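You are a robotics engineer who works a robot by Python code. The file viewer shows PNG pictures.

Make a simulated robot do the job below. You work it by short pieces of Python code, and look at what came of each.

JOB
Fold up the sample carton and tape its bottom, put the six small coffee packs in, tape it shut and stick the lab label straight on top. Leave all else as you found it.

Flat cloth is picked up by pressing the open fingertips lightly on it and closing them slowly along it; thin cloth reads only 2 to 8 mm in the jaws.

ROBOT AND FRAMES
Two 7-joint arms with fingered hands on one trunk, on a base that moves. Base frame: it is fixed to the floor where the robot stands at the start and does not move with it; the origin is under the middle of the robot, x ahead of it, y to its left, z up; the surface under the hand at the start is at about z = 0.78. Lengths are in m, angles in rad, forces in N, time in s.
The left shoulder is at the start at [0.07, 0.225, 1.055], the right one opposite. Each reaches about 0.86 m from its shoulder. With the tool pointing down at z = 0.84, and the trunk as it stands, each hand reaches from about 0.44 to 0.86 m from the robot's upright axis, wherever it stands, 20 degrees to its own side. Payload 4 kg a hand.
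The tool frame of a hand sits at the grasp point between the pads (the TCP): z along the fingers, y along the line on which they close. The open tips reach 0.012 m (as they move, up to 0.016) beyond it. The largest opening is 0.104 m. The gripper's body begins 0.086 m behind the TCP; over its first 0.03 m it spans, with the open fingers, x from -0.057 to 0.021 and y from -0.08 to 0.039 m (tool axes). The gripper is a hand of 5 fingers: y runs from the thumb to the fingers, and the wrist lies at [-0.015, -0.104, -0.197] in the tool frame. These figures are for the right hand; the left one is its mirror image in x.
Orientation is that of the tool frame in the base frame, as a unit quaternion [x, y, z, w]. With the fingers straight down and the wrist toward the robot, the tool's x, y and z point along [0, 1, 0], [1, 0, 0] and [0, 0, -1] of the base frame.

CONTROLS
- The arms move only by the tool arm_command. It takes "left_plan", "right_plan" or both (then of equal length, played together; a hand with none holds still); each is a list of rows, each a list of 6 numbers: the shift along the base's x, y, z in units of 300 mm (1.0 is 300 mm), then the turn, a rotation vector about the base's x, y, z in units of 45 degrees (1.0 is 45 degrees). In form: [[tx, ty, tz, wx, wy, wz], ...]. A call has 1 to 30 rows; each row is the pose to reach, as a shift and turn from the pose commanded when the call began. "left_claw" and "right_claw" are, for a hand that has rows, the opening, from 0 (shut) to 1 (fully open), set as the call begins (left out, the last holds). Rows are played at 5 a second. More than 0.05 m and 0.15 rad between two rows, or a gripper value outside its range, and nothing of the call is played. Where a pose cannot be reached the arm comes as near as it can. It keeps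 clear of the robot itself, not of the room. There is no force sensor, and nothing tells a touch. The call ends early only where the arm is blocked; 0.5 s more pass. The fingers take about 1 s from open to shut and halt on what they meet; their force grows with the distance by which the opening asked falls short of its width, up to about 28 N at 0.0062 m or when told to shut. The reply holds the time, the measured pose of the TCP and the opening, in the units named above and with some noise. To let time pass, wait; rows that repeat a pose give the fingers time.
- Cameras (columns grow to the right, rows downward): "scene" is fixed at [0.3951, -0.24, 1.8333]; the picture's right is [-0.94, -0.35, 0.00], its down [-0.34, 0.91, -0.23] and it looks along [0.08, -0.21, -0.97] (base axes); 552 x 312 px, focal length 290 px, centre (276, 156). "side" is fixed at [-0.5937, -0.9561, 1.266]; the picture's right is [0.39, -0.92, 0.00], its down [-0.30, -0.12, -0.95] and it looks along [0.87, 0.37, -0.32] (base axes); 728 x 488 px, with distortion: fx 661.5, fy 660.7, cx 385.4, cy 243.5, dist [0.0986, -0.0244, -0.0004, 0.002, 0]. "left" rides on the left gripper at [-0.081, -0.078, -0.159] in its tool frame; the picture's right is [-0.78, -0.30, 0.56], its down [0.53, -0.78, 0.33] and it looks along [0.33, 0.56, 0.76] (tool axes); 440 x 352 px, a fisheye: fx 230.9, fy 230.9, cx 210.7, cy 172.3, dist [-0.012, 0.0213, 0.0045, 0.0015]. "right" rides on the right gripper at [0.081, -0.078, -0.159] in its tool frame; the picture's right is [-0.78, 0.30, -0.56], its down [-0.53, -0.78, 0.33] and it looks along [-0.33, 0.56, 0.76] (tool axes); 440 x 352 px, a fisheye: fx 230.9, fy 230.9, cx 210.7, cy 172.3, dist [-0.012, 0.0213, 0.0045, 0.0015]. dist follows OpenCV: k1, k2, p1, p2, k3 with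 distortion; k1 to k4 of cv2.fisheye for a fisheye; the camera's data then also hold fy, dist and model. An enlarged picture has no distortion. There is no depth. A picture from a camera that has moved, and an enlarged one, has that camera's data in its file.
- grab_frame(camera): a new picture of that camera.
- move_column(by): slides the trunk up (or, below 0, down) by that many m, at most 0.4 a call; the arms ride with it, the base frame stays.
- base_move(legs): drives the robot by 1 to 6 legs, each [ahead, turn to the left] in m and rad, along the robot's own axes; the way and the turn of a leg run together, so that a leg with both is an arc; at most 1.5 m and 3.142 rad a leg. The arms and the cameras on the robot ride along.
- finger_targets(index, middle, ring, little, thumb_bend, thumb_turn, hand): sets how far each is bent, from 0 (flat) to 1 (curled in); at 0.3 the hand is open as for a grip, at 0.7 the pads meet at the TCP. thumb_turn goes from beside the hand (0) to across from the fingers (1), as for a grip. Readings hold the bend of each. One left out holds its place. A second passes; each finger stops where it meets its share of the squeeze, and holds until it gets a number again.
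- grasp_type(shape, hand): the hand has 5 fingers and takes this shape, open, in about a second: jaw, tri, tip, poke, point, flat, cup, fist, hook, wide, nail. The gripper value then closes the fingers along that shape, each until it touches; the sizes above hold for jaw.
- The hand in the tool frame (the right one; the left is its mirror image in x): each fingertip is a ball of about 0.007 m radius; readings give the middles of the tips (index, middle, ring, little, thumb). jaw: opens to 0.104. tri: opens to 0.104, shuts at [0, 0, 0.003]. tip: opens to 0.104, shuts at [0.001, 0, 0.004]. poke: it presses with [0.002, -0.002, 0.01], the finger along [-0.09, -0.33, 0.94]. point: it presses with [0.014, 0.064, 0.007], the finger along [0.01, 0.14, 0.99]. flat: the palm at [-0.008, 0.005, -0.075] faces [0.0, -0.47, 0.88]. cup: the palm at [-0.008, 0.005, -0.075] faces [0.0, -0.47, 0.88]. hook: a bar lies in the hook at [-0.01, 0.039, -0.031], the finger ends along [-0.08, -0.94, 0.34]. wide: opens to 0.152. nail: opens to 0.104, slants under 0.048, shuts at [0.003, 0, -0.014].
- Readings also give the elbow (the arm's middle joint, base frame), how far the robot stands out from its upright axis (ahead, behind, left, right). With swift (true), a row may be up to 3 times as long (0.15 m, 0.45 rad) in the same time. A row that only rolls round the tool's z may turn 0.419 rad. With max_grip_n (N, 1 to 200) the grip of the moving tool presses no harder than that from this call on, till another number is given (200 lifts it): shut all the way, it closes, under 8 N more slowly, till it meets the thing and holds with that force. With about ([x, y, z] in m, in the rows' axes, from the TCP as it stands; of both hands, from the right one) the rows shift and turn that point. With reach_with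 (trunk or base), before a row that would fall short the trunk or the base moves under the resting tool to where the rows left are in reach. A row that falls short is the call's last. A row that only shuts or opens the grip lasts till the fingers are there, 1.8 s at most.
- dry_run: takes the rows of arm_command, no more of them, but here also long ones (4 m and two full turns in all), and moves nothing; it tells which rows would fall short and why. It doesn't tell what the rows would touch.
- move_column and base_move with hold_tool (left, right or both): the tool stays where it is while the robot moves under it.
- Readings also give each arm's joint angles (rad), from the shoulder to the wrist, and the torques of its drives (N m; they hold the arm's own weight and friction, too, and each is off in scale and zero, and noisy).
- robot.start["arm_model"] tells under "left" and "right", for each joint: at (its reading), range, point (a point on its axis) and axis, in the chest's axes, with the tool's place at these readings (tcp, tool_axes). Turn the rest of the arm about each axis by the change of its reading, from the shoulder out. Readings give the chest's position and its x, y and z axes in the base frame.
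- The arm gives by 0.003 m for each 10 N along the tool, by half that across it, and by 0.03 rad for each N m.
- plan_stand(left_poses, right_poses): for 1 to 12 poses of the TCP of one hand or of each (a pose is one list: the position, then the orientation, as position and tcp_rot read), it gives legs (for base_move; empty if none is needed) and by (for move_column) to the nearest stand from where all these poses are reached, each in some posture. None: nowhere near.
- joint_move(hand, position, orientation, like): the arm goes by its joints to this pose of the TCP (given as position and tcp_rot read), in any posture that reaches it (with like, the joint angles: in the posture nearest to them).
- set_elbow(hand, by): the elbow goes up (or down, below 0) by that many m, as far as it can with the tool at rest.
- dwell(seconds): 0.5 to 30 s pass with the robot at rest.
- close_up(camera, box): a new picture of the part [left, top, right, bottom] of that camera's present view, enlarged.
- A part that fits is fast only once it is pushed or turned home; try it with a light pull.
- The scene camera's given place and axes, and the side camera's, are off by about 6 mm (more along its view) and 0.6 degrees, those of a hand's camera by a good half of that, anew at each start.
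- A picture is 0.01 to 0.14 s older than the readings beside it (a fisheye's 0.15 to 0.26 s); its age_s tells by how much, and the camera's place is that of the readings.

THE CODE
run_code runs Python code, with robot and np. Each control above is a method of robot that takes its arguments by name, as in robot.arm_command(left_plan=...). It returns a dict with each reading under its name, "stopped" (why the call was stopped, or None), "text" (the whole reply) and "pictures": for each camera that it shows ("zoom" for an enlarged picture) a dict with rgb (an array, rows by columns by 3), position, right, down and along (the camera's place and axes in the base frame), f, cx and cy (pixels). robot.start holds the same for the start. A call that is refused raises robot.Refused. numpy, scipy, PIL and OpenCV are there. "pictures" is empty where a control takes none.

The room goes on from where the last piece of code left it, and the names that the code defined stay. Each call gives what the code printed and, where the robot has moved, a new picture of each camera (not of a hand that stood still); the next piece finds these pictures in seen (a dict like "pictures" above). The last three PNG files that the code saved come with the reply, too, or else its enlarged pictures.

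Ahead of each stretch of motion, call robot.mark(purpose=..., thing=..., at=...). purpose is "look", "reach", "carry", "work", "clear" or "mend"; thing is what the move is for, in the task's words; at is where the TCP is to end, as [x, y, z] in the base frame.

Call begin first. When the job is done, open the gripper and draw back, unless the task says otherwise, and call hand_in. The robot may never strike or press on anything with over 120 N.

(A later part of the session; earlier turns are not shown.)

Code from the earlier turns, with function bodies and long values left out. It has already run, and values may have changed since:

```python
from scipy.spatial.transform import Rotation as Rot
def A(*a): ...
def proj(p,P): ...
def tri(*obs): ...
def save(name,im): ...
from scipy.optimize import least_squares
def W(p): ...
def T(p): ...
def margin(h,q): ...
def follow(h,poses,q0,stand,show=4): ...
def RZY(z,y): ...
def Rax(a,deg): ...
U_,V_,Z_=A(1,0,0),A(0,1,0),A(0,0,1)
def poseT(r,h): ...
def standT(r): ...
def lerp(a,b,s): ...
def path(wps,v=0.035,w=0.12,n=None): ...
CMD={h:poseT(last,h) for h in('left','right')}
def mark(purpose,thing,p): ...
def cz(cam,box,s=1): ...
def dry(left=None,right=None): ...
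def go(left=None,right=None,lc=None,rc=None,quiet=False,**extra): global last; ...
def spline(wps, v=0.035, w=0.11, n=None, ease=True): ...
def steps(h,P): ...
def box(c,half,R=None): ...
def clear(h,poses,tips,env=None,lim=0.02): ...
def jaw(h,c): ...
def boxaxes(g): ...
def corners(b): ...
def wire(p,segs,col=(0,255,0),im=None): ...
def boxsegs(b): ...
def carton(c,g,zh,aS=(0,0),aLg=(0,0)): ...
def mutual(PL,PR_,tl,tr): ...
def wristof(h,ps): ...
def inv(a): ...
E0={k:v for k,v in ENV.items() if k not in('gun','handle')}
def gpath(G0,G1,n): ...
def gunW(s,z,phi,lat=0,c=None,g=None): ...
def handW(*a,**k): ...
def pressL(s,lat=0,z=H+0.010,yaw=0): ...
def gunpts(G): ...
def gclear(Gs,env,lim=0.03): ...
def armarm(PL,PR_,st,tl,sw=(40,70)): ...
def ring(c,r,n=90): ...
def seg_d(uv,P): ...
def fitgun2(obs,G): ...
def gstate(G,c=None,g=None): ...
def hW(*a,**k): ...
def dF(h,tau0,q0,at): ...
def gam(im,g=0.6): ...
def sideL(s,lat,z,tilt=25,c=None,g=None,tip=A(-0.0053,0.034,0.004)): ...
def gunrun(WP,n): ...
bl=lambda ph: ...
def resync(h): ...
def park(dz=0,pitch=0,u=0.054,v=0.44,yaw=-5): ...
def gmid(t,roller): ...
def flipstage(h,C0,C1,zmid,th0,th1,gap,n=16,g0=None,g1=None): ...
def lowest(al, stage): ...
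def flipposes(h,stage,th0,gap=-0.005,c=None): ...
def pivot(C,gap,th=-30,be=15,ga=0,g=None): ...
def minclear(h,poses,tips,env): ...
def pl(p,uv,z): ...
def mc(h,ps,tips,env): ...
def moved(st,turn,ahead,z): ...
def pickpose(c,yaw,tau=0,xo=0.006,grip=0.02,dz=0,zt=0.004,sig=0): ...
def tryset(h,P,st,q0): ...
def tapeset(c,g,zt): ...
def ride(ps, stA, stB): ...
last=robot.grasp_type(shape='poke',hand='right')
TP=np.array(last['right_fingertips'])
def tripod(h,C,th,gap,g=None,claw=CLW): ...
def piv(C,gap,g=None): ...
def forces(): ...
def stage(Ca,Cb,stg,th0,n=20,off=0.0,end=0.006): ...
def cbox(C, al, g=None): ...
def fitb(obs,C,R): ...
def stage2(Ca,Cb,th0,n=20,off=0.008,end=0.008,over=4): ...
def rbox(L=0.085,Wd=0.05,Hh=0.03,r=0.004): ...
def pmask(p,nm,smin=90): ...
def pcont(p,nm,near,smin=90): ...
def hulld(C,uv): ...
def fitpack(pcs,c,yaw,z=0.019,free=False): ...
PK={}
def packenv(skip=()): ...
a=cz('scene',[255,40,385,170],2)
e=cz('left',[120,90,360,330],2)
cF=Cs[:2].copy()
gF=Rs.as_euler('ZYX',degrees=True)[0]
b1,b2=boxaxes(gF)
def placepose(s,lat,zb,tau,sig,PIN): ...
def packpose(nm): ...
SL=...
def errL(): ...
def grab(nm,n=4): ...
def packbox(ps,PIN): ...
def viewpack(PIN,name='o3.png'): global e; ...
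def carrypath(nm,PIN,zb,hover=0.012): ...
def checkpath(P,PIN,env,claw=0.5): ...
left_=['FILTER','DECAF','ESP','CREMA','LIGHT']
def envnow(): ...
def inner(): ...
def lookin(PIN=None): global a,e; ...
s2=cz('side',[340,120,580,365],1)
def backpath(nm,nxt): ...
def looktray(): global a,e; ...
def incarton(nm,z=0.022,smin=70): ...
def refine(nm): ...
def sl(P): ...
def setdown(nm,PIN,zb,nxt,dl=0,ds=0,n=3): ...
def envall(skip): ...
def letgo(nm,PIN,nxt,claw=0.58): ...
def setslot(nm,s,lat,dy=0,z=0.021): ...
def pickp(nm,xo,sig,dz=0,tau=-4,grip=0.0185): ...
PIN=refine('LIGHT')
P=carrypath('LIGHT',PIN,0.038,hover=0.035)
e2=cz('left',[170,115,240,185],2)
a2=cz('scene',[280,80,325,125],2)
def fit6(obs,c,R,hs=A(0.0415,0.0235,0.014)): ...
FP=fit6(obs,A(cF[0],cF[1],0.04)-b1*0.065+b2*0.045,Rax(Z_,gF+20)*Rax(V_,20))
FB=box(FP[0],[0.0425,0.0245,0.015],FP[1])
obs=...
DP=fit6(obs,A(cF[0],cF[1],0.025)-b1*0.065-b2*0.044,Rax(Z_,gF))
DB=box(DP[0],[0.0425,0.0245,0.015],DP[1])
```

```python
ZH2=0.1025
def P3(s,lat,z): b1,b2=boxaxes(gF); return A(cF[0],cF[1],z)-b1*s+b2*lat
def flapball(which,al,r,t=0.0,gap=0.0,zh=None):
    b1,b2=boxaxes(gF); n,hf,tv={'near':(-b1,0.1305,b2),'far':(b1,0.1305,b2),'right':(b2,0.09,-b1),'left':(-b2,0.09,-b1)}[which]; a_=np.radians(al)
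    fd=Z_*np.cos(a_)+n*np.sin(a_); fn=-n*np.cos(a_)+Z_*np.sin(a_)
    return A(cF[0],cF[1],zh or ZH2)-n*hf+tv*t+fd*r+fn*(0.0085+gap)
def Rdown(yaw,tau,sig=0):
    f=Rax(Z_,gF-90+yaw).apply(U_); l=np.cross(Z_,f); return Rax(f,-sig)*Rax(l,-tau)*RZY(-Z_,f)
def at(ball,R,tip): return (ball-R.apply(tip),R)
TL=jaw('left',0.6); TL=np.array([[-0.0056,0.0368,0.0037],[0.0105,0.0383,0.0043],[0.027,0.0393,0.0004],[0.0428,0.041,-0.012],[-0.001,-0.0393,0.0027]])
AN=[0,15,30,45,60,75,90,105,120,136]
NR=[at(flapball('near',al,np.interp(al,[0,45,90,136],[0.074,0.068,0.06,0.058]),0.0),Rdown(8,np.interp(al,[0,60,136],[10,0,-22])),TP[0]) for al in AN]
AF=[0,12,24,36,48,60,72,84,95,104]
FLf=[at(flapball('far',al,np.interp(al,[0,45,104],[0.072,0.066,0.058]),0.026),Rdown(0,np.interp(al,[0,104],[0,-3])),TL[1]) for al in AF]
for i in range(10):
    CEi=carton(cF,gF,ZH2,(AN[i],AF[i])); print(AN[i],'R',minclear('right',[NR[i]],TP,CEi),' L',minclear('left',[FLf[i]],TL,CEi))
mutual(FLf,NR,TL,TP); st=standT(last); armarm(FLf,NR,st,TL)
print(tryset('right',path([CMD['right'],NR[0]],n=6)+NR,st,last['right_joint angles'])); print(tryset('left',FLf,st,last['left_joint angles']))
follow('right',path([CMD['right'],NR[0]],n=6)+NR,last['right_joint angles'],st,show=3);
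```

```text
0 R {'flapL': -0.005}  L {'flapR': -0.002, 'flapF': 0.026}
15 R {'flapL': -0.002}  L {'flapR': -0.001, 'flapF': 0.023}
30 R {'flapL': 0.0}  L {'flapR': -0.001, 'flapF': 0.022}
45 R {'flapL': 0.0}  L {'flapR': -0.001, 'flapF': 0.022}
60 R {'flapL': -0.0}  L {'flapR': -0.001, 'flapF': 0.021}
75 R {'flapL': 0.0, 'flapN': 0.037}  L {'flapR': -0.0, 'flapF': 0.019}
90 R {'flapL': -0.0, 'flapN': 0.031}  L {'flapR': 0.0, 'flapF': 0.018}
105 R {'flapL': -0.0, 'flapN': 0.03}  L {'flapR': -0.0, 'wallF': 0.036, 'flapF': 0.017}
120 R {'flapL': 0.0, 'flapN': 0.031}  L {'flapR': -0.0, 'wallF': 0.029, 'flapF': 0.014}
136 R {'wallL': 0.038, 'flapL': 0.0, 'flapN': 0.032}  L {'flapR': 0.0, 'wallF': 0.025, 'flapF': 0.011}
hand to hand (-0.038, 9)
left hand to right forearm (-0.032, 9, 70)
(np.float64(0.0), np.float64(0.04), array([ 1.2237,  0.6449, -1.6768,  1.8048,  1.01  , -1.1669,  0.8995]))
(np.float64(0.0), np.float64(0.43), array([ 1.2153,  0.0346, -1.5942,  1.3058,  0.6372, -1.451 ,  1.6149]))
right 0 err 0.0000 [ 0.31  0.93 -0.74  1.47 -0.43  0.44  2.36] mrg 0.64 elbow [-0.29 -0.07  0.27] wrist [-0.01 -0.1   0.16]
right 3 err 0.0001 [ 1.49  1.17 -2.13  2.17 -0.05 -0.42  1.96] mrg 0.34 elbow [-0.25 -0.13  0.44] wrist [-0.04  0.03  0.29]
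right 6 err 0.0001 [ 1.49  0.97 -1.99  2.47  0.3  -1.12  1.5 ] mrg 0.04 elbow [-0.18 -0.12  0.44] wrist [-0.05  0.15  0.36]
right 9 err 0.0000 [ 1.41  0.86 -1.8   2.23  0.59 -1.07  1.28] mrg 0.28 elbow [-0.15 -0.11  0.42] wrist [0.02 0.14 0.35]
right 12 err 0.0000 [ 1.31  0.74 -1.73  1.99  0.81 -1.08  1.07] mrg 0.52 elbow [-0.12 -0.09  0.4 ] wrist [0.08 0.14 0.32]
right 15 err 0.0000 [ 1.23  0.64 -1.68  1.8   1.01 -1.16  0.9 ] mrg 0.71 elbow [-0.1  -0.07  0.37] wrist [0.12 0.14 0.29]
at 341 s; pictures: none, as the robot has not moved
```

```python
def nearset(yaw,t,tau0,tau1,sg0,sg1):
    return [at(flapball('near',al,np.interp(al,[0,45,90,136],[0.075,0.068,0.06,0.058]),t),Rdown(yaw,np.interp(al,[0,45,136],[tau0,tau0*0.6,tau1]),np.interp(al,[0,60,136],[sg0,sg0*0.6,sg1])),TP[0]) for al in AN]
print(wristof('right',nearset(90,0,0,0,20,0)[0])-P3(0,0,0))
for yaw in(45,65,85):
  for t in(0.0,0.02):
    for tau0,tau1,sg0,sg1 in((25,-5,15,0),(25,-10,20,-10),(35,5,15,-10)):
        NR=nearset(yaw,t,tau0,tau1,sg0,sg1); mcs={}
        for i in range(10):
            for k,v in minclear('right',[NR[i]],TP,carton(cF,gF,ZH2,(AN[i],0))).items(): mcs[k]=min(mcs.get(k,9),v)
        Pq=spline([CMD['right'],(P3(-0.08,-0.15,0.19),lerp(CMD['right'],NR[0],0.6)[1]),NR[0]],n=10)+NR
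        q,w_,out=follow('right',Pq,last['right_joint angles'],st,show=0)
        print(yaw,t,tau0,tau1,sg0,sg1,mcs,'err %.3f mrg %.2f'%(w_,min(margin('right',o[0]).min() for o in out)),out[10][0].round(1),q.round(1))
```

```text
[-0.2048 -0.077   0.3712]
45 0.0 25 -5 15 0 {'flapL': 0.0, 'flapN': 0.009, 'wallL': 0.034} err 0.000 mrg 0.10 [-0.1  0.8 -0.3  2.4 -2.2  0.8  2.6] [ 0.3  0.3 -0.4  1.9 -2.4  1.5  2.7]
45 0.0 25 -10 20 -10 {'flapL': 0.0, 'flapN': 0.002, 'wallL': 0.038} err 0.000 mrg 0.12 [-0.1  0.7 -0.2  2.4 -2.3  0.8  2.6] [ 0.4  0.3 -0.4  1.7 -2.3  1.6  2.7]
45 0.0 35 5 15 -10 {'flapL': 0.0, 'flapN': -0.025, 'wallL': 0.032} err 0.000 mrg 0.14 [ 0.8  1.3 -1.5  2.3 -0.7 -0.1  1.5] [ 1.4  0.8 -2.1  1.8  1.7 -0.3 -0.2]
45 0.02 25 -5 15 0 {'flapL': 0.0, 'flapF': 0.027, 'flapN': 0.025, 'wallL': 0.034, 'wallF': 0.037} err 0.000 mrg 0.13 [-0.1  0.6 -0.2  2.4 -2.2  0.9  2.6] [ 0.3  0.3 -0.4  1.9 -2.5  1.5  2.7]
45 0.02 25 -10 20 -10 {'flapL': 0.0, 'flapF': 0.031, 'flapN': 0.016, 'wallL': 0.038, 'wallF': 0.039} err 0.000 mrg 0.10 [-0.1  0.6 -0.3  2.4 -2.3  0.9  2.6] [ 0.4  0.3 -0.4  1.7 -2.3  1.6  2.7]
45 0.02 35 5 15 -10 {'flapL': 0.0, 'flapN': -0.016, 'wallL': 0.032} err 0.000 mrg 0.09 [ 0.9  1.2 -1.6  2.3 -0.7 -0.2  1.4] [ 1.7  0.6 -2.5  1.8  0.9  0.   0.8]
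65 0.0 25 -5 15 0 {'flapL': 0.0, 'flapN': 0.005, 'wallL': 0.035} err 0.000 mrg 0.34 [ 0.6  1.2 -1.   2.2 -1.3  0.5  2.1] [ 0.9  0.8 -1.2  1.8 -1.8  1.   2.6]
65 0.0 25 -10 20 -10 {'flapL': 0.0, 'flapN': 0.005, 'wallL': 0.038} err 0.000 mrg 0.30 [ 0.6  1.2 -1.   2.2 -1.4  0.4  2. ] [ 0.9  0.7 -1.2  1.6 -1.7  1.2  2.6]
65 0.0 35 5 15 -10 {'flapL': 0.0, 'flapN': -0.028, 'wallL': 0.038} err 0.000 mrg 0.43 [ 0.3  1.2 -0.8  2.1 -0.9  0.5  1.6] [ 0.9  0.8 -1.3  1.6 -1.4  0.9  2.4]
65 0.02 25 -5 15 0 {'flapL': 0.0, 'flapF': 0.023, 'flapN': 0.019, 'wallF': 0.03, 'wallL': 0.035} err 0.000 mrg 0.31 [ 0.7  1.2 -1.1  2.2 -1.5  0.4  2.2] [ 0.8  0.7 -1.2  1.8 -1.9  1.   2.7]
65 0.02 25 -10 20 -10 {'flapL': 0.0, 'flapF': 0.022, 'flapN': 0.019, 'wallF': 0.03, 'wallL': 0.038} err 0.000 mrg 0.27 [ 0.6  1.2 -1.1  2.2 -1.6  0.4  2.2] [ 0.9  0.6 -1.2  1.6 -1.7  1.2  2.6]
65 0.02 35 5 15 -10 {'flapL': 0.0, 'flapN': -0.019, 'wallL': 0.038} err 0.000 mrg 0.40 [ 0.4  1.1 -0.9  2.1 -1.   0.5  1.6] [ 0.9  0.8 -1.3  1.6 -1.4  0.9  2.4]
85 0.0 25 -5 15 0 {'flapL': 0.0, 'flapN': 0.005, 'wallL': 0.033} err 0.000 mrg 0.55 [ 0.6  1.1 -0.9  2.  -1.1  0.9  1.7] [ 1.   0.7 -1.3  1.6 -1.6  1.1  2.2]
85 0.0 25 -10 20 -10 {'flapL': 0.0, 'flapN': 0.012, 'wallL': 0.038, 'flapF': 0.037} err 0.000 mrg 0.51 [ 0.6  1.1 -0.9  2.  -1.1  0.9  1.6] [ 1.   0.6 -1.4  1.5 -1.5  1.3  2.2]
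85 0.0 35 5 15 -10 {'flapL': 0.0, 'flapN': -0.022, 'wallL': 0.038} err 0.000 mrg 0.66 [ 0.5  1.  -0.8  1.9 -0.9  1.   1.4] [ 0.9  0.7 -1.3  1.4 -1.3  1.2  2. ]
85 0.02 25 -5 15 0 {'flapL': 0.0, 'flapF': 0.023, 'flapN': 0.019, 'wallF': 0.023, 'wallL': 0.033} err 0.000 mrg 0.52 [ 0.6  1.  -0.9  2.  -1.1  0.9  1.7] [ 1.   0.7 -1.3  1.7 -1.6  1.1  2.2]
85 0.02 25 -10 20 -10 {'flapL': 0.0, 'flapF': 0.017, 'flapN': 0.028, 'wallF': 0.021, 'wallL': 0.038} err 0.000 mrg 0.48 [ 0.6  1.  -0.9  2.  -1.1  0.8  1.6] [ 1.   0.6 -1.4  1.5 -1.5  1.3  2.3]
85 0.02 35 5 15 -10 {'flapL': 0.0, 'flapN': -0.015, 'flapF': 0.031, 'wallF': 0.031, 'wallL': 0.038} err 0.000 mrg 0.63 [ 0.5  1.  -0.8  1.9 -0.9  1.   1.5] [ 1.   0.6 -1.3  1.4 -1.3  1.2  2. ]
at 341 s; pictures: none, as the robot has not moved
```

```python
NR=nearset(85,0.008,25,0,15,0)
mutual(FLf,NR,TL,TP); armarm(FLf,NR,st,TL)
s,lat,xo,tau,sig=SL['LIGHT']; ppL=placepose(s+0.002,lat,0.039,tau,sig,PIN)
preF=at(flapball('far',0,0.074,0.026,0.012),Rdown(0,0),TL[1]); overF=at(P3(0.135,0.022,0.218),Rdown(0,-2),TL[1])
AL=spline([ppL,(ppL[0]+A(0,0,0.04)-b2*0.004,ppL[1]),at(P3(0.05,0.022,0.175),Rdown(0,-5),TL[1]),at(P3(0.10,0.022,0.215),Rdown(0,-3),TL[1]),at(P3(0.148,0.024,0.212),Rdown(0,-1),TL[1]),preF],n=15)
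preN=(NR[0][0]+b1*0.018,NR[0][1]); p0=CMD['right']
AR=spline([p0,(P3(-0.07,-0.16,0.16),lerp(p0,preN,0.4)[1]),(P3(-0.165,-0.11,0.195),lerp(p0,preN,0.75)[1]),preN],n=15)
sv=CMD['left']; CMD['left']=ppL; print(steps('left',AL),steps('right',AR)); CMD['left']=sv
CE=carton(cF,gF,ZH2)
clear('left',path([ppL]+AL,n=2),TL,env={**CE,'card':E0['card']},lim=0.015); clear('right',path([p0]+AR,n=2),TP,env=CE,lim=0.015); mutual(AL,AR,TL,TP); armarm(AL,AR,st,TL)
dry(AL+FLf,AR+NR)
follow('right',AR+NR,last['right_joint angles'],st,show=4);
```

```text
hand to hand (-0.031, 9)
left hand to right forearm (-0.025, 9, 70)
(np.float64(0.0243), 0.015) (np.float64(0.0319), 0.159)
left clearance {('flapF', 'f3'): (0.0111, 0), ('flapF', 'palm'): (0.0065, 0), ('flapR', 'f0'): (0.0103, 27), ('flapR', 'f1'): (0.0117, 27), ('flapR', 'f2'): (0.0129, 28), ('flapR', 'f3'): (0.0144, 29)}
right clearance {}
hand to hand (0.118, 14)
left hand to right forearm (0.173, 14, 40)
every row is in reach
left fingertips at the last pose, as now bent (base frame): [[0.474, -0.693, 0.878], [0.482, -0.678, 0.878], [0.489, -0.663, 0.882], [0.497, -0.651, 0.894], [0.423, -0.656, 0.882]]
right fingertips at the last pose, as now bent (base frame): [[0.346, -0.619, 0.846], [0.352, -0.628, 0.897], [0.363, -0.641, 0.905], [0.372, -0.649, 0.911], [0.34, -0.62, 0.89]]
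right 0 err 0.0000 [ 0.35  0.78 -0.65  1.17 -0.35  0.74  2.3 ] mrg 0.70 elbow [-0.26 -0.05  0.24] wrist [ 0.01 -0.13  0.12]
right 4 err 0.0000 [ 0.43  0.93 -0.71  1.25 -0.37  0.96  2.01] mrg 0.99 elbow [-0.27 -0.08  0.28] wrist [ 0.   -0.17  0.18]
right 8 err 0.0000 [ 0.36  1.19 -0.68  1.59 -0.44  1.08  1.64] mrg 0.93 elbow [-0.33 -0.11  0.35] wrist [-0.03 -0.16  0.26]
right 12 err 0.0000 [ 0.46  1.2  -0.76  1.94 -0.8   0.93  1.55] mrg 0.57 elbow [-0.32 -0.11  0.35] wrist [-0.02 -0.06  0.31]
right 16 err 0.0000 [ 0.71  0.99 -0.95  1.93 -1.16  0.93  1.78] mrg 0.58 elbow [-0.24 -0.1   0.32] wrist [0.05 0.01 0.32]
right 20 err 0.0000 [ 0.89  0.8  -1.13  1.72 -1.36  1.02  1.97] mrg 0.80 elbow [-0.17 -0.08  0.32] wrist [0.11 0.03 0.31]
right 24 err 0.0000 [ 0.94  0.71 -1.29  1.62 -1.5   1.05  2.11] mrg 0.89 elbow [-0.15 -0.07  0.32] wrist [0.13 0.06 0.27]
at 341 s; pictures: scene, side
```

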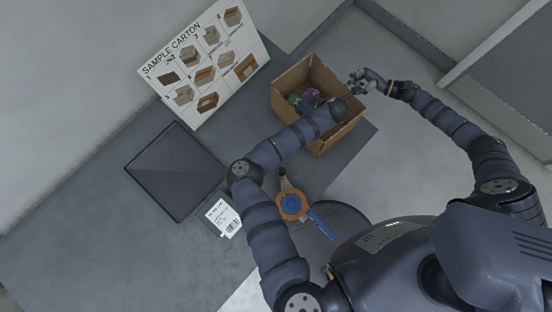

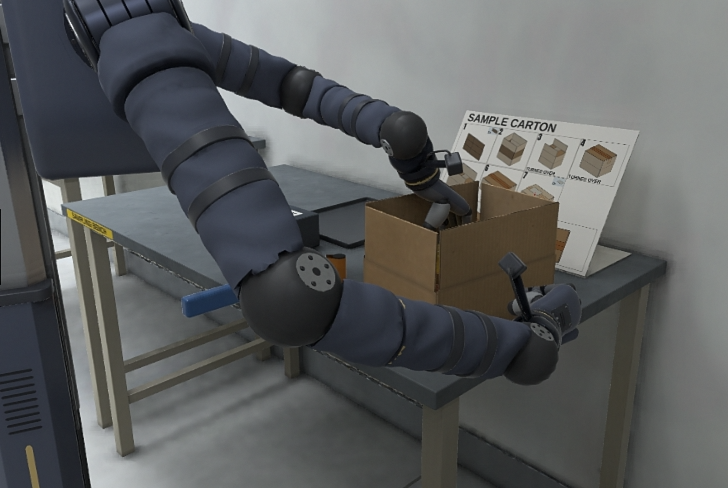

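```python
go(spline([CMD['left'],ppL],n=4),quiet=True); letgo('LIGHT',PIN,None,claw=0.6)
AL=spline([ppL,(ppL[0]+A(0,0,0.04)-b2*0.004,ppL[1]),at(P3(0.05,0.022,0.175),Rdown(0,-5),TL[1]),at(P3(0.10,0.022,0.218),Rdown(0,-3),TL[1]),at(P3(0.150,0.024,0.214),Rdown(0,-1),TL[1]),at(flapball('far',0,0.074,0.026,0.015),Rdown(0,0),TL[1])],n=17)
AR=spline([p0,(P3(-0.07,-0.16,0.16),lerp(p0,preN,0.4)[1]),(P3(-0.165,-0.11,0.195),lerp(p0,preN,0.75)[1]),preN],n=17)
print(steps('left',AL),steps('right',AR))
mark('reach','short flaps of the carton',AL[-1][0])
go(AL,AR)
def flapsegs(aS,aL):
    E=carton(cF,gF,ZH2,aS,aL); return sum([boxsegs(b) for k,b in E.items() if k.startswith('flap')],[])
def lookc(aS=(0,0),aL=(0,0)):
    global a,s2
    a=cz('scene',[255,40,385,170],2); save('o1.png',wire(a,flapsegs(aS,aL),im=gam(a['rgb'],0.7)))
    s2=cz('side',[340,150,590,350],2); save('o2.png',wire(s2,flapsegs(aS,aL),im=gam(s2['rgb'],0.7)))
lookc(); e=cz('left',[130,100,420,352],2); save('o3.png',gam(e['rgb'],0.7))
```

```text
set down, off mm [ 0.3 -0.3  4.6] w 0.0468
(-0.0157, 0.0442) 0.0602
opened 0.0608 343.1
(np.float64(0.022), 0.013) (np.float64(0.0285), 0.141)
t 347.0 stopped None stand [-0.252  0.431 -0.382  0.466]
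left p [0.3379 0.1448 0.1792] dp [-0.5  1.1 -1.6] dR [-0.   0.2 -0.3] w 0.0612 jaw [0.46, 0.46, 0.46, 0.47, 0.47, 1.0] 
   q [1.353, 0.019, -1.506, 1.122, 0.714, -1.401, 1.408] tau [18.7, 0.43, 6.37, 1.28, -0.8, 0.32, -0.02] elbow [0.19 0.48 0.4 ]
right p [0.0678 0.1724 0.1813] dp [0.5 0.4 0.9] dR [-0.3  0.   0.1] w 0.0002 poke [0.71, 0.93, 0.95, 0.96, 1.0, 1.0] 
   q [0.428, 1.005, -0.677, 2.035, -1.182, 0.983, 1.738] tau [6.78, 9.93, 7.88, 3.78, 0.78, -0.35, 0.12] elbow [-0.28 -0.09  0.3 ]
at 347 s; pictures: scene, right, left, side, o1.png, o2.png, o3.png
```

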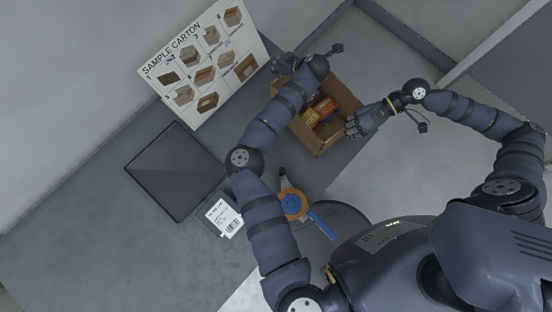

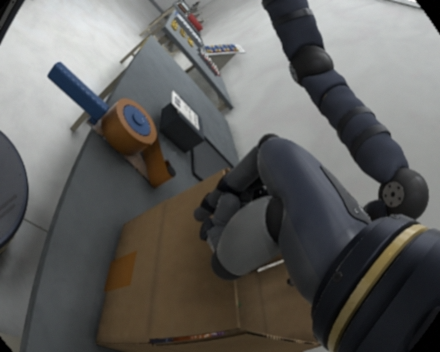

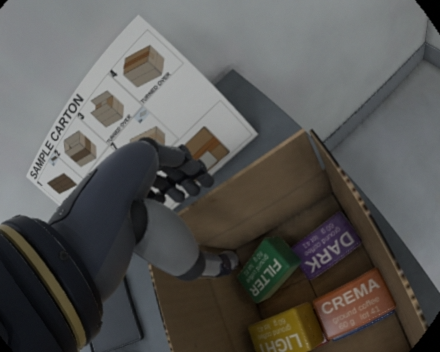

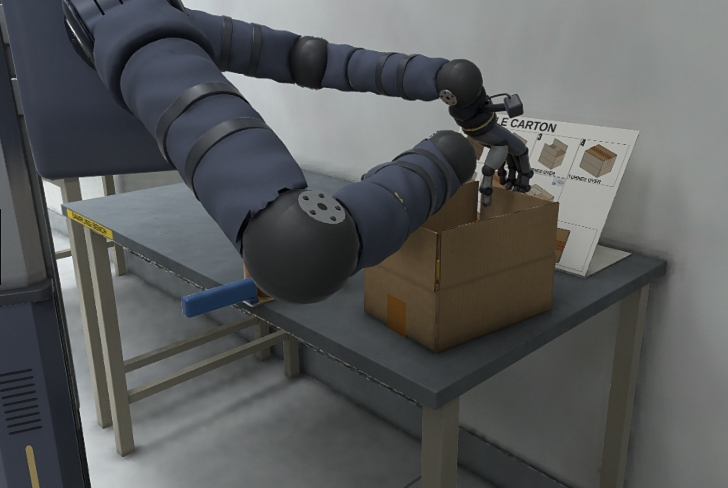

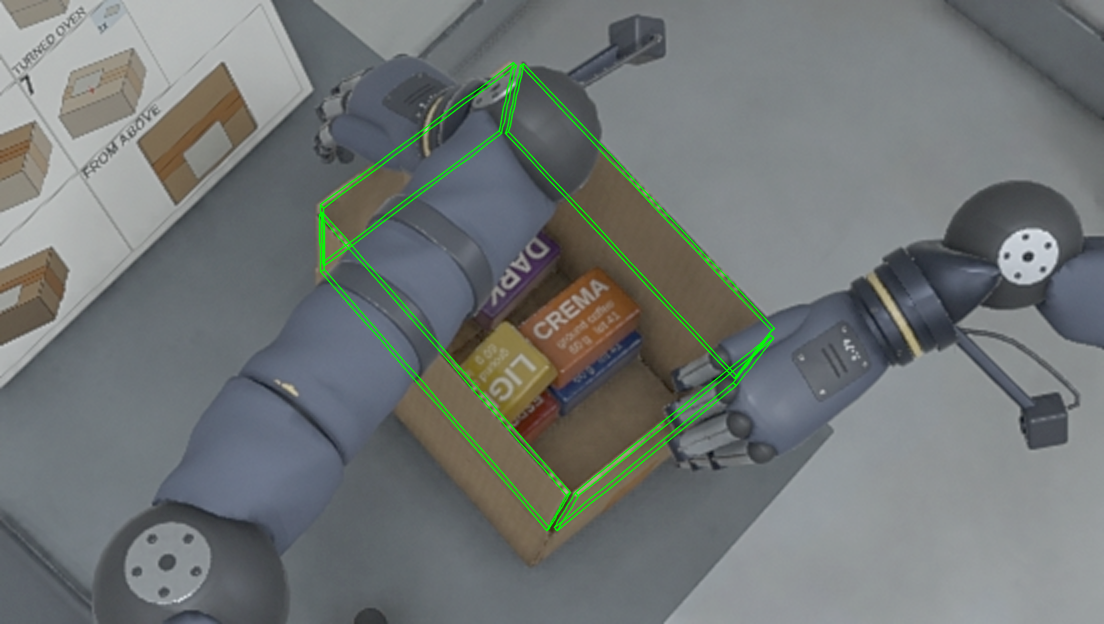

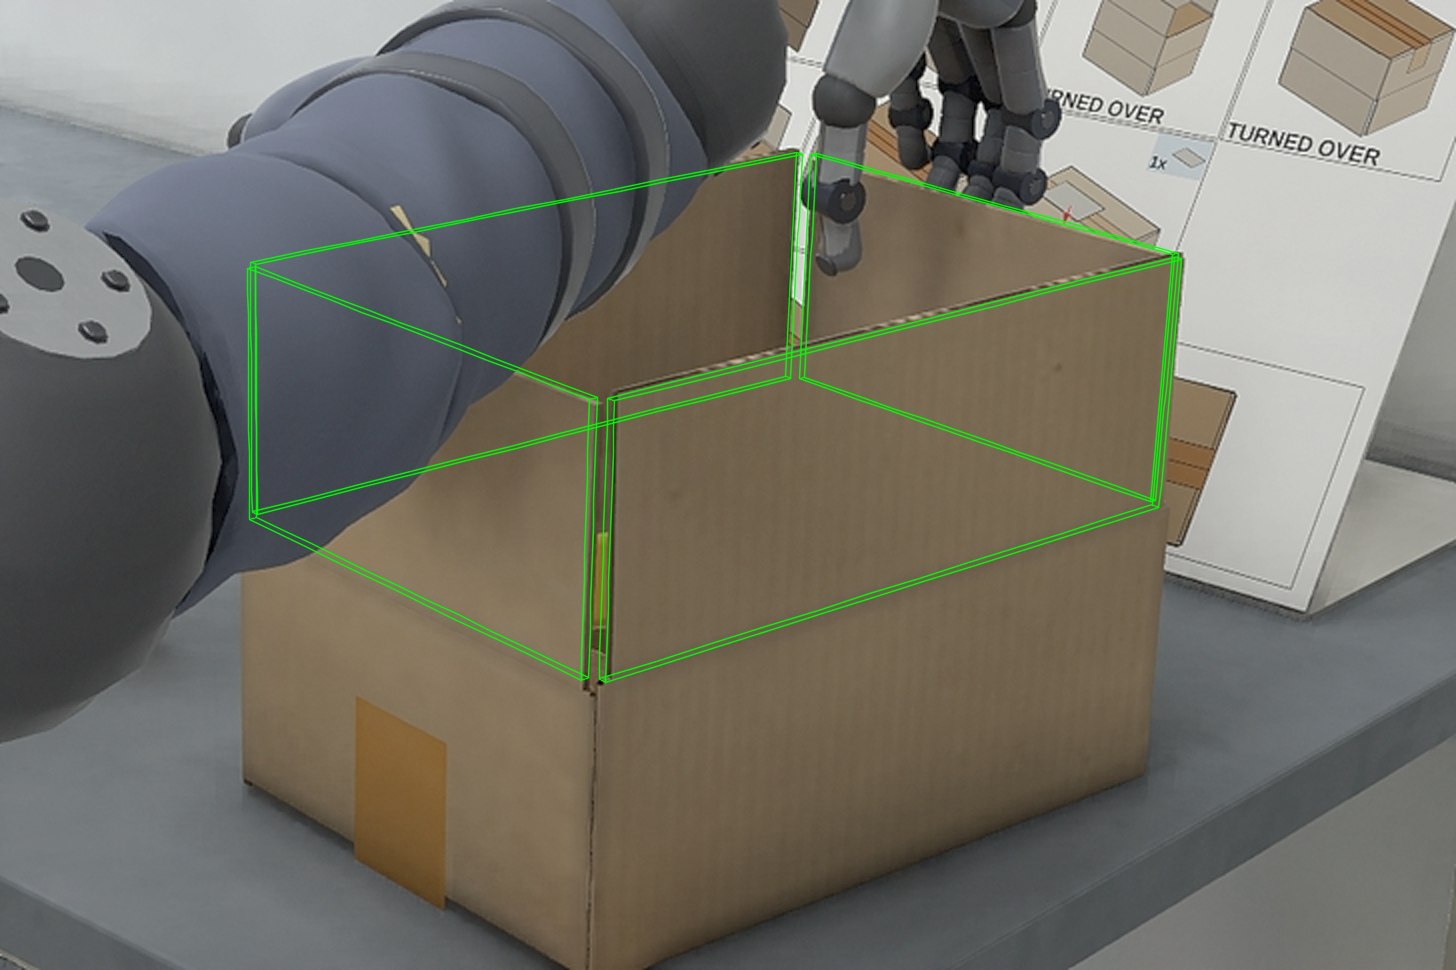

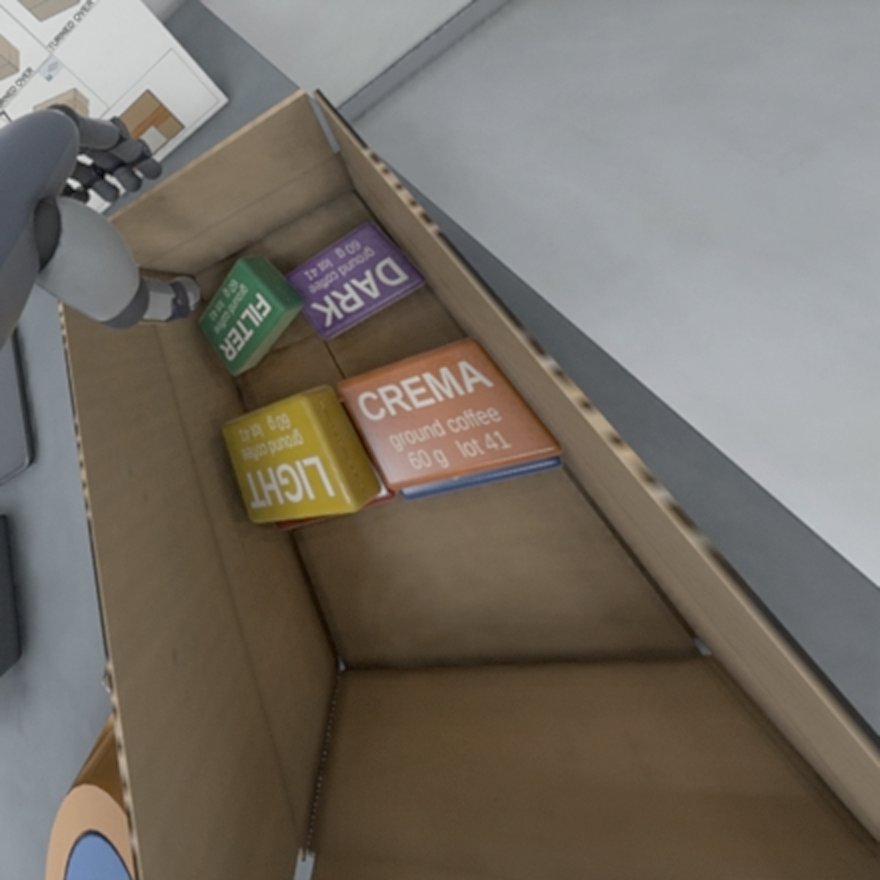

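```python
e2=cz('left',[225,205,415,352],2); save('o3.png',gam(e2['rgb'],0.7))
a2=cz('scene',[295,95,340,135],2); save('o1.png',gam(a2['rgb'],0.7)); print(e2['rgb'].shape)
r2=cz('right',[90,220,200,330],1); save('o2.png',gam(r2['rgb'],0.6))
```

```text
(880, 880, 3)
at 347 s; pictures: o3.png, o1.png, o2.png
```

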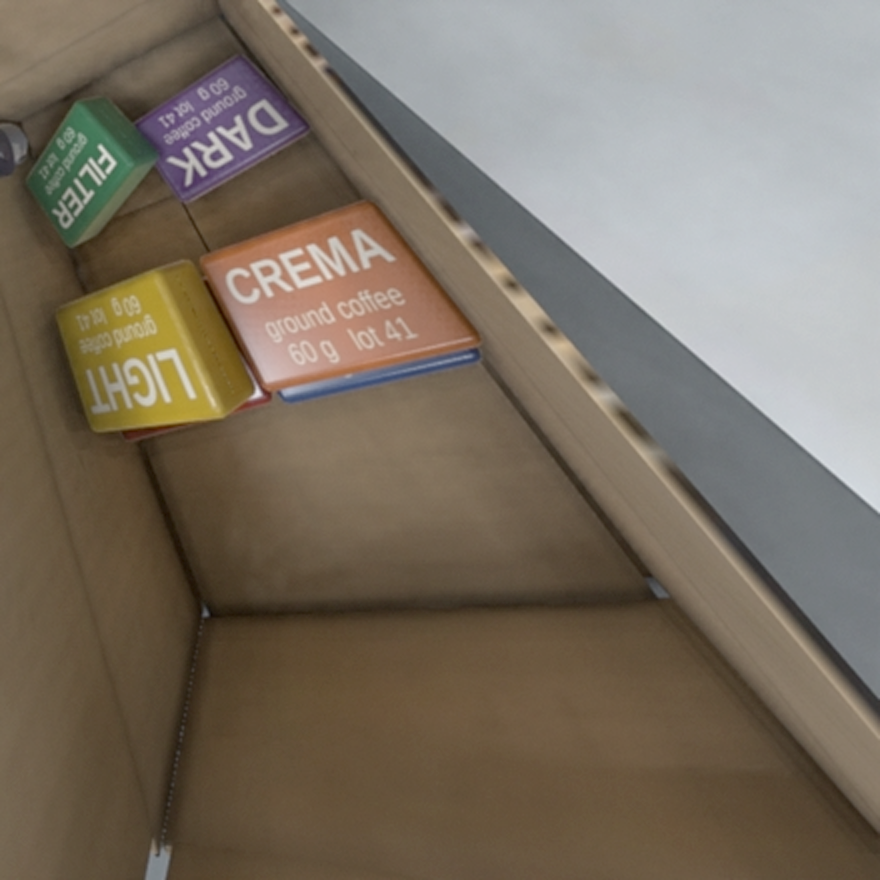

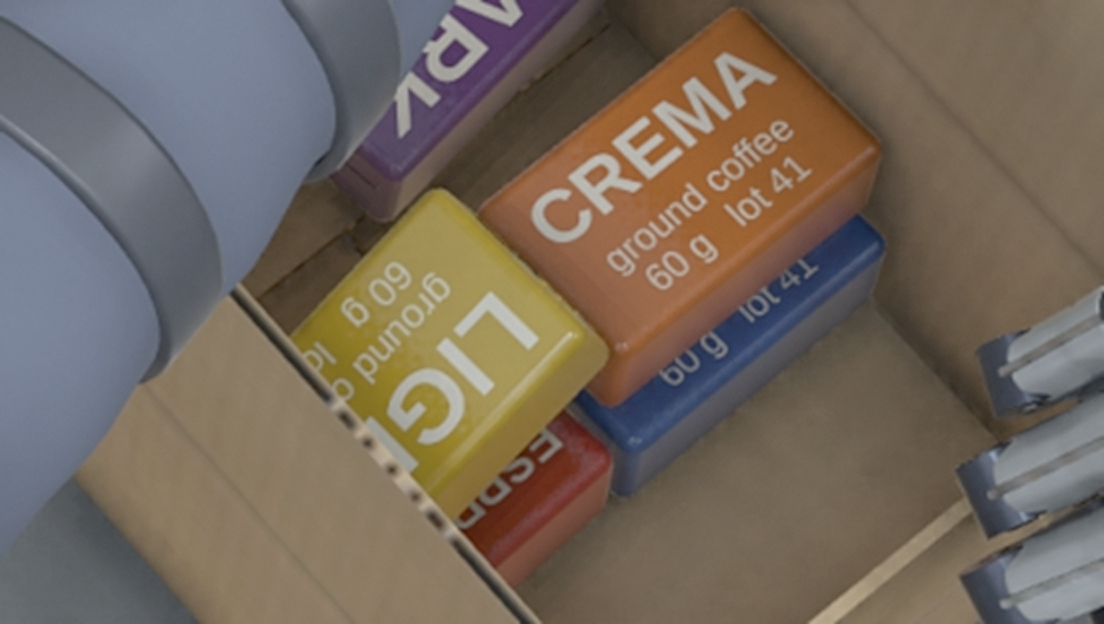

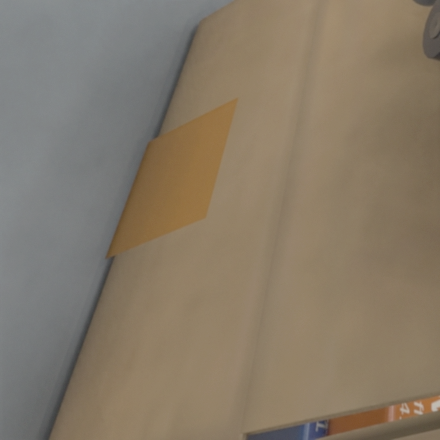

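```python
obs=[(e2,(56,313),(1,-1,1)),(e2,(160,269),(-1,-1,1)),(e2,(219,417),(-1,1,1)),(e2,(95,430),(1,1,1)),(e2,(189,262),(-1,-1,-1)),(e2,(253,389),(-1,1,-1)),
     (a2,(437,189),(-1,-1,1)),(a2,(579,333),(-1,1,1)),(a2,(607,354),(-1,1,-1)),(a2,(294,336),[(-1,-1,1),(1,-1,1)]),(a2,(463,510),[(-1,1,-1),(1,1,-1)])]
LP=fit6(obs,P3(-0.016,0.044,0.065),Rax(Z_,gF)*Rax(V_,15)); LB=box(LP[0],[0.0425,0.0245,0.015],LP[1]); print((Rax(Z_,-gF)*LP[1]).as_euler('ZYX',degrees=True)); print([sl(k)+(round(float(k[2]),3),) for k in corners(LB)])
obs=[(e2,(201,257),(1,-1,1)),(e2,(367,202),(-1,-1,1)),(e2,(480,341),(-1,1,1)),(e2,(268,388),(1,1,1)),(a2,(481,211),(1,-1,1)),(a2,(737,9),(-1,-1,1)),(a2,(879,147),(-1,1,1)),(a2,(619,352),(1,1,1)),(a2,(613,404),(1,1,-1))]
CP=fit6(obs,P3(-0.016,-0.044,0.053),Rax(Z_,gF)); CB=box(CP[0],[0.0425,0.0245,0.015],CP[1]); print((Rax(Z_,-gF)*CP[1]).as_euler('ZYX',degrees=True)); print([sl(k)+(round(float(k[2]),3),) for k in corners(CB)])
for nm,ua,ue in(('L far',(437,189),(160,269)),('L near',(579,333),(219,417)),('C far left',(481,211),(201,257)),('C far right',(737,9),(367,202)),('C near right',(879,147),(480,341)),('C near left',(619,352),(268,388))):
    X,r_=tri((a2,*ua),(e2,*ue)); X=T(X); print(nm,sl(X),X[2].round(4),r_)
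save('o3.png',wire(e2,boxsegs(LB)+boxsegs(CB),im=gam(e2['rgb'],0.7))); save('o1.png',wire(a2,boxsegs(LB)+boxsegs(CB),im=gam(a2['rgb'],0.7)))
```

```text
res [-0.1  0.7 -1.8  2.3 -0.4 -3.  -2.4 -1.5  0.7  0.8  0.  -0.8  0.6  1.1  0.8 -0.7  0.8 -0.5 -2.4  0.3]
[ 4.8078 22.8016  7.8996]
[(0.0107, -0.0038, 0.066), (0.0138, 0.008, 0.093), (-0.0379, -0.0053, 0.072), (-0.0347, 0.0065, 0.099), (0.0041, 0.0742, 0.033), (0.0073, 0.0861, 0.06), (-0.0444, 0.0728, 0.039), (-0.0413, 0.0846, 0.066)]
res [-1.2  3.   2.2  0.1 -1.1 -2.6 -2.9 -0.5  0.8  1.   2.   0.3  1.2 -1.4  0.6 -0.3 -0.6  0.3]
[ 0.695  -1.5473  6.6853]
[(0.0074, -0.0894, 0.033), (0.0109, -0.0902, 0.063), (-0.0412, -0.0901, 0.039), (-0.0377, -0.0909, 0.069), (0.0064, -0.0044, 0.036), (0.0099, -0.0052, 0.066), (-0.0422, -0.0052, 0.041), (-0.0387, -0.0059, 0.071)]
L far (0.0141, 0.0069) 0.0891 [0.0005, 0.0005]
L near (-0.0349, 0.0081) 0.0991 [0.0008, 0.0008]
C far left (0.0107, -0.0078) 0.0611 [0.0003, 0.0003]
C far right (0.0108, -0.0873) 0.0637 [0.0002, 0.0002]
C near right (-0.0379, -0.0884) 0.0686 [0.001, 0.001]
C near left (-0.0383, -0.008) 0.0677 [0.0013, 0.0013]
at 347 s; pictures: o3.png, o1.png
```

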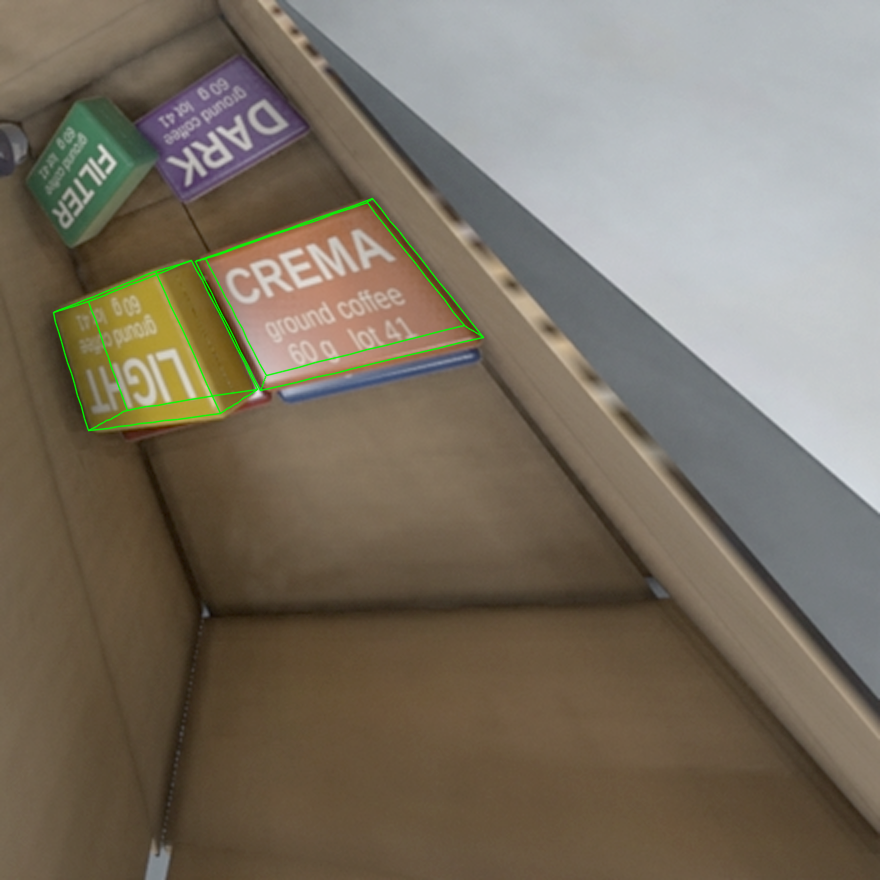

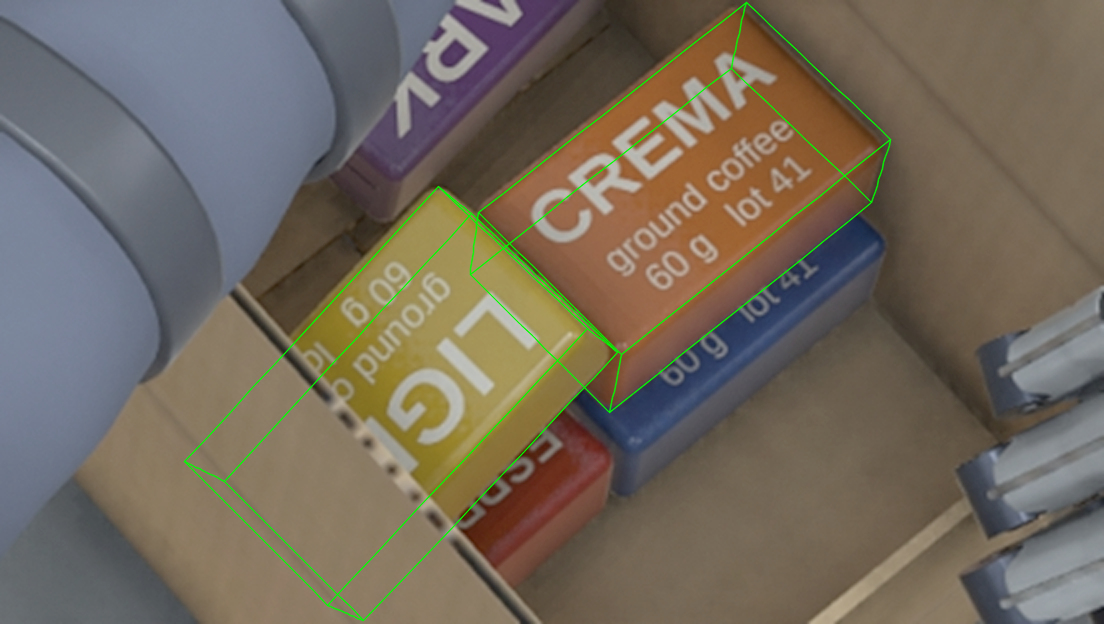

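```python
NRf=NR+[NR[-1]]
def rightflap(al,r,gap=0,t=-0.02,tau=36): return at(flapball('right',al,r,t,gap,zh=ZH2+0.002),Rdown(90,tau),TP[0])
preRF=rightflap(0,0.075,0.012)
pN=NR[-1]
OUT=spline([pN,at(P3(-0.095,0.006,0.135),Rdown(85,3,4),TP[0]),at(P3(-0.095,-0.01,0.205),Rdown(86,15,4),TP[0]),at(P3(-0.07,-0.075,0.222),Rdown(88,28,2),TP[0]),at(P3(-0.035,-0.118,0.205),Rdown(90,35),TP[0]),preRF],n=13)
L0=CMD['left']; LS=[L0]*(len(NRf)+3)+FLf
RS=NRf+OUT; print(len(LS),len(RS),steps('left',LS),steps('right',RS))
mutual(LS,RS,TL,TP); armarm(LS,RS,st,TL)
clear('right',path([pN]+OUT,n=2),TP,env={k:v for k,v in carton(cF,gF,ZH2,(90,0)).items() if k!='flapL'},lim=0.02)
clear('right',NR,TP,env={'LIGHT':LB,'CREMA':CB},lim=0.03); clear('left',FLf,TL,env={'LIGHT':LB,'CREMA':CB,'FILTER':FB},lim=0.03)
ALs=[0,12,24,36,48,60,72,82,90]
RF=[rightflap(al,np.interp(al,[0,30,66,90],[0.075,0.068,0.052,0.048])) for al in ALs]
for al,ps in zip(ALs,RF): print(al,minclear('right',[ps],TP,carton(cF,gF,ZH2+0.002,(90,100),(al,0))),minclear('left',[FLf[-1]],TL,{'rf':carton(cF,gF,ZH2+0.002,(90,100),(al,0))['flapN']}))
mutual([FLf[-1]],RF,TL,TP); armarm([FLf[-1]],RF,st,TL); dry(LS,RS); follow('right',RS+RF,last['right_joint angles'],st,show=6);
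```

```text
24 24 (np.float64(0.0151), 0.006) (np.float64(0.0316), 0.09)
hand to hand (-0.013, 18)
left hand to right forearm (0.054, 15, 40)
right clearance {('flapN', 'wrist'): (0.0028, 0), ('flapN', 'f0'): (0.012, 25)}
right clearance {('LIGHT', 'f0'): (0.0284, 7), ('LIGHT', 'f2'): (0.0169, 9), ('LIGHT', 'f1'): (0.0289, 9), ('LIGHT', 'f3'): (0.0184, 9)}
left clearance {('LIGHT', 'thumb'): (0.0021, 9), ('FILTER', 'f0'): (0.0224, 9), ('FILTER', 'f1'): (0.0275, 9)}
0 {'flapN': 0.0} {}
12 {'flapN': -0.0} {}
24 {'flapN': 0.0} {}
36 {'flapN': 0.0} {'rf': 0.028}
48 {'flapN': 0.0} {'rf': 0.018}
60 {'flapL': 0.033, 'flapN': 0.0} {'rf': 0.009}
72 {'flapL': 0.024, 'flapN': 0.0} {'rf': 0.004}
82 {'flapL': 0.019, 'flapN': 0.0} {'rf': 0.003}
90 {'flapL': 0.016, 'wallN': 0.038, 'flapN': 0.0} {'rf': 0.003}
hand to hand (0.002, 2)
left hand to right forearm (0.102, 7, 40)
every row is in reach
left fingertips at the last pose, as now bent (base frame): [[0.481, -0.697, 0.878], [0.489, -0.682, 0.878], [0.498, -0.668, 0.882], [0.507, -0.657, 0.893], [0.417, -0.652, 0.883]]
right fingertips at the last pose, as now bent (base frame): [[0.341, -0.754, 0.96], [0.334, -0.787, 0.998], [0.344, -0.802, 1.002], [0.352, -0.813, 1.006], [0.323, -0.777, 0.993]]
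right 0 err 0.0000 [ 0.48  0.96 -0.7   1.98 -1.18  1.01  1.74] mrg 0.54 elbow [-0.27 -0.09  0.3 ] wrist [0.03 0.   0.31]
right 6 err 0.0000 [ 0.81  0.74 -1.03  1.68 -1.48  1.11  2.01] mrg 0.83 elbow [-0.17 -0.07  0.3 ] wrist [0.12 0.04 0.3 ]
right 12 err 0.0000 [ 0.89  0.76 -1.16  1.73 -1.53  1.11  2.15] mrg 0.78 elbow [-0.16 -0.08  0.31] wrist [0.12 0.05 0.3 ]
right 18 err 0.0000 [ 0.94  0.91 -0.98  1.56 -0.91  1.29  1.75] mrg 0.71 elbow [-0.2  -0.1   0.35] wrist [ 0.11 -0.08  0.36]
right 24 err 0.0000 [ 1.06  0.65 -1.12  0.87 -0.69  1.6   1.38] mrg 0.40 elbow [-0.12 -0.07  0.34] wrist [ 0.18 -0.15  0.28]
right 30 err 0.0000 [ 1.    0.6  -1.22  0.91 -0.65  1.45  1.32] mrg 0.55 elbow [-0.11 -0.05  0.32] wrist [ 0.18 -0.1   0.23]
right 32 err 0.0000 [ 0.99  0.57 -1.24  0.87 -0.65  1.46  1.28] mrg 0.55 elbow [-0.11 -0.05  0.31] wrist [ 0.18 -0.1   0.21]
at 347 s; pictures: scene, side
```

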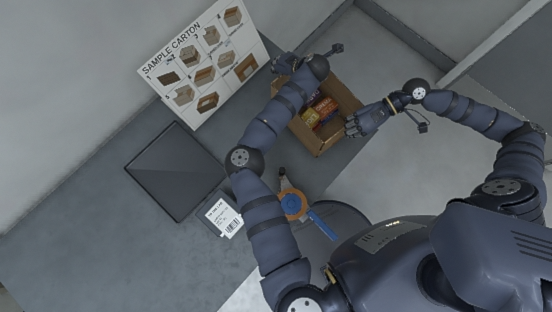

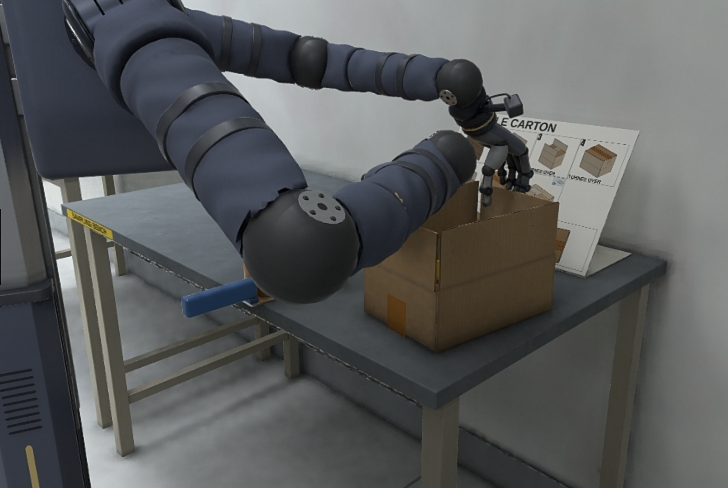

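```python
NR=nearset(85,0.014,25,-5,15,0); NRf=NR+[NR[-1]]
FLf=[at(flapball('far',al,np.interp(al,[0,45,104],[0.073,0.066,0.056]),0.030),Rdown(0,np.interp(al,[0,104],[0,-10])),TL[1]) for al in AF]
preRF=rightflap(0,0.075,0.012,-0.06,46); pN=NR[-1]
OUT=spline([pN,at(P3(-0.097,0.012,0.135),Rdown(85,2,4),TP[0]),at(P3(-0.11,-0.005,0.205),Rdown(86,18,6),TP[0]),at(P3(-0.10,-0.075,0.222),Rdown(88,34,3),TP[0]),at(P3(-0.075,-0.118,0.205),Rdown(90,44),TP[0]),preRF],n=13)
LS=[L0]*(len(NRf)+5)+FLf; RS=NRf+OUT; print(len(LS),len(RS),steps('left',LS),steps('right',RS))
mutual(LS,RS,TL,TP); armarm(LS,RS,st,TL)
clear('right',path([pN]+OUT,n=2),TP,env={k:v for k,v in carton(cF,gF,ZH2,(90,0)).items() if k!='flapL'},lim=0.02)
clear('left',FLf,TL,env={'LIGHT':LB,'CREMA':CB,'FILTER':FB,'lf':CE['flapF']},lim=0.03)
RF=[rightflap(al,np.interp(al,[0,30,66,90],[0.075,0.068,0.052,0.048]),0,-0.06,np.interp(al,[0,90],[46,36])) for al in ALs]
for al,ps in zip(ALs[::2],RF[::2]): print(al,minclear('right',[ps],TP,carton(cF,gF,ZH2+0.002,(90,100),(al,0))),minclear('left',[FLf[-1]],TL,{'rf':carton(cF,gF,ZH2+0.002,(90,100),(al,0))['flapN']}))
mutual([FLf[-1]],RF,TL,TP); dry(LS,RS)
```

```text
26 24 (np.float64(0.0156), 0.02) (np.float64(0.0285), 0.101)
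hand to hand (0.033, 18)
left hand to right forearm (0.054, 7, 70)
right clearance {('flapN', 'wrist'): (0.0188, 0), ('flapN', 'f0'): (0.012, 25)}
left clearance {('lf', 'f3'): (0.0115, 9), ('lf', 'palm'): (0.0077, 9), ('LIGHT', 'thumb'): (0.013, 9), ('lf', 'f2'): (0.0285, 9), ('FILTER', 'f0'): (0.024, 9), ('FILTER', 'f1'): (0.0294, 9)}
0 {'flapN': -0.0} {}
24 {'flapN': -0.0} {}
48 {'flapL': 0.038, 'flapN': 0.0} {'rf': 0.022}
72 {'flapL': 0.015, 'flapN': -0.0} {'rf': 0.008}
90 {'flapL': 0.0, 'wallN': 0.038, 'flapN': 0.0} {'rf': 0.007}
hand to hand (0.022, 3)
every row is in reach
left fingertips at the last pose, as now bent (base frame): [[0.485, -0.694, 0.878], [0.493, -0.68, 0.878], [0.502, -0.665, 0.882], [0.513, -0.655, 0.893], [0.421, -0.651, 0.893]]
right fingertips at the last pose, as now bent (base frame): [[0.306, -0.734, 0.96], [0.296, -0.773, 0.992], [0.306, -0.788, 0.994], [0.313, -0.799, 0.997], [0.286, -0.761, 0.987]]
at 347 s; pictures: scene, side
```

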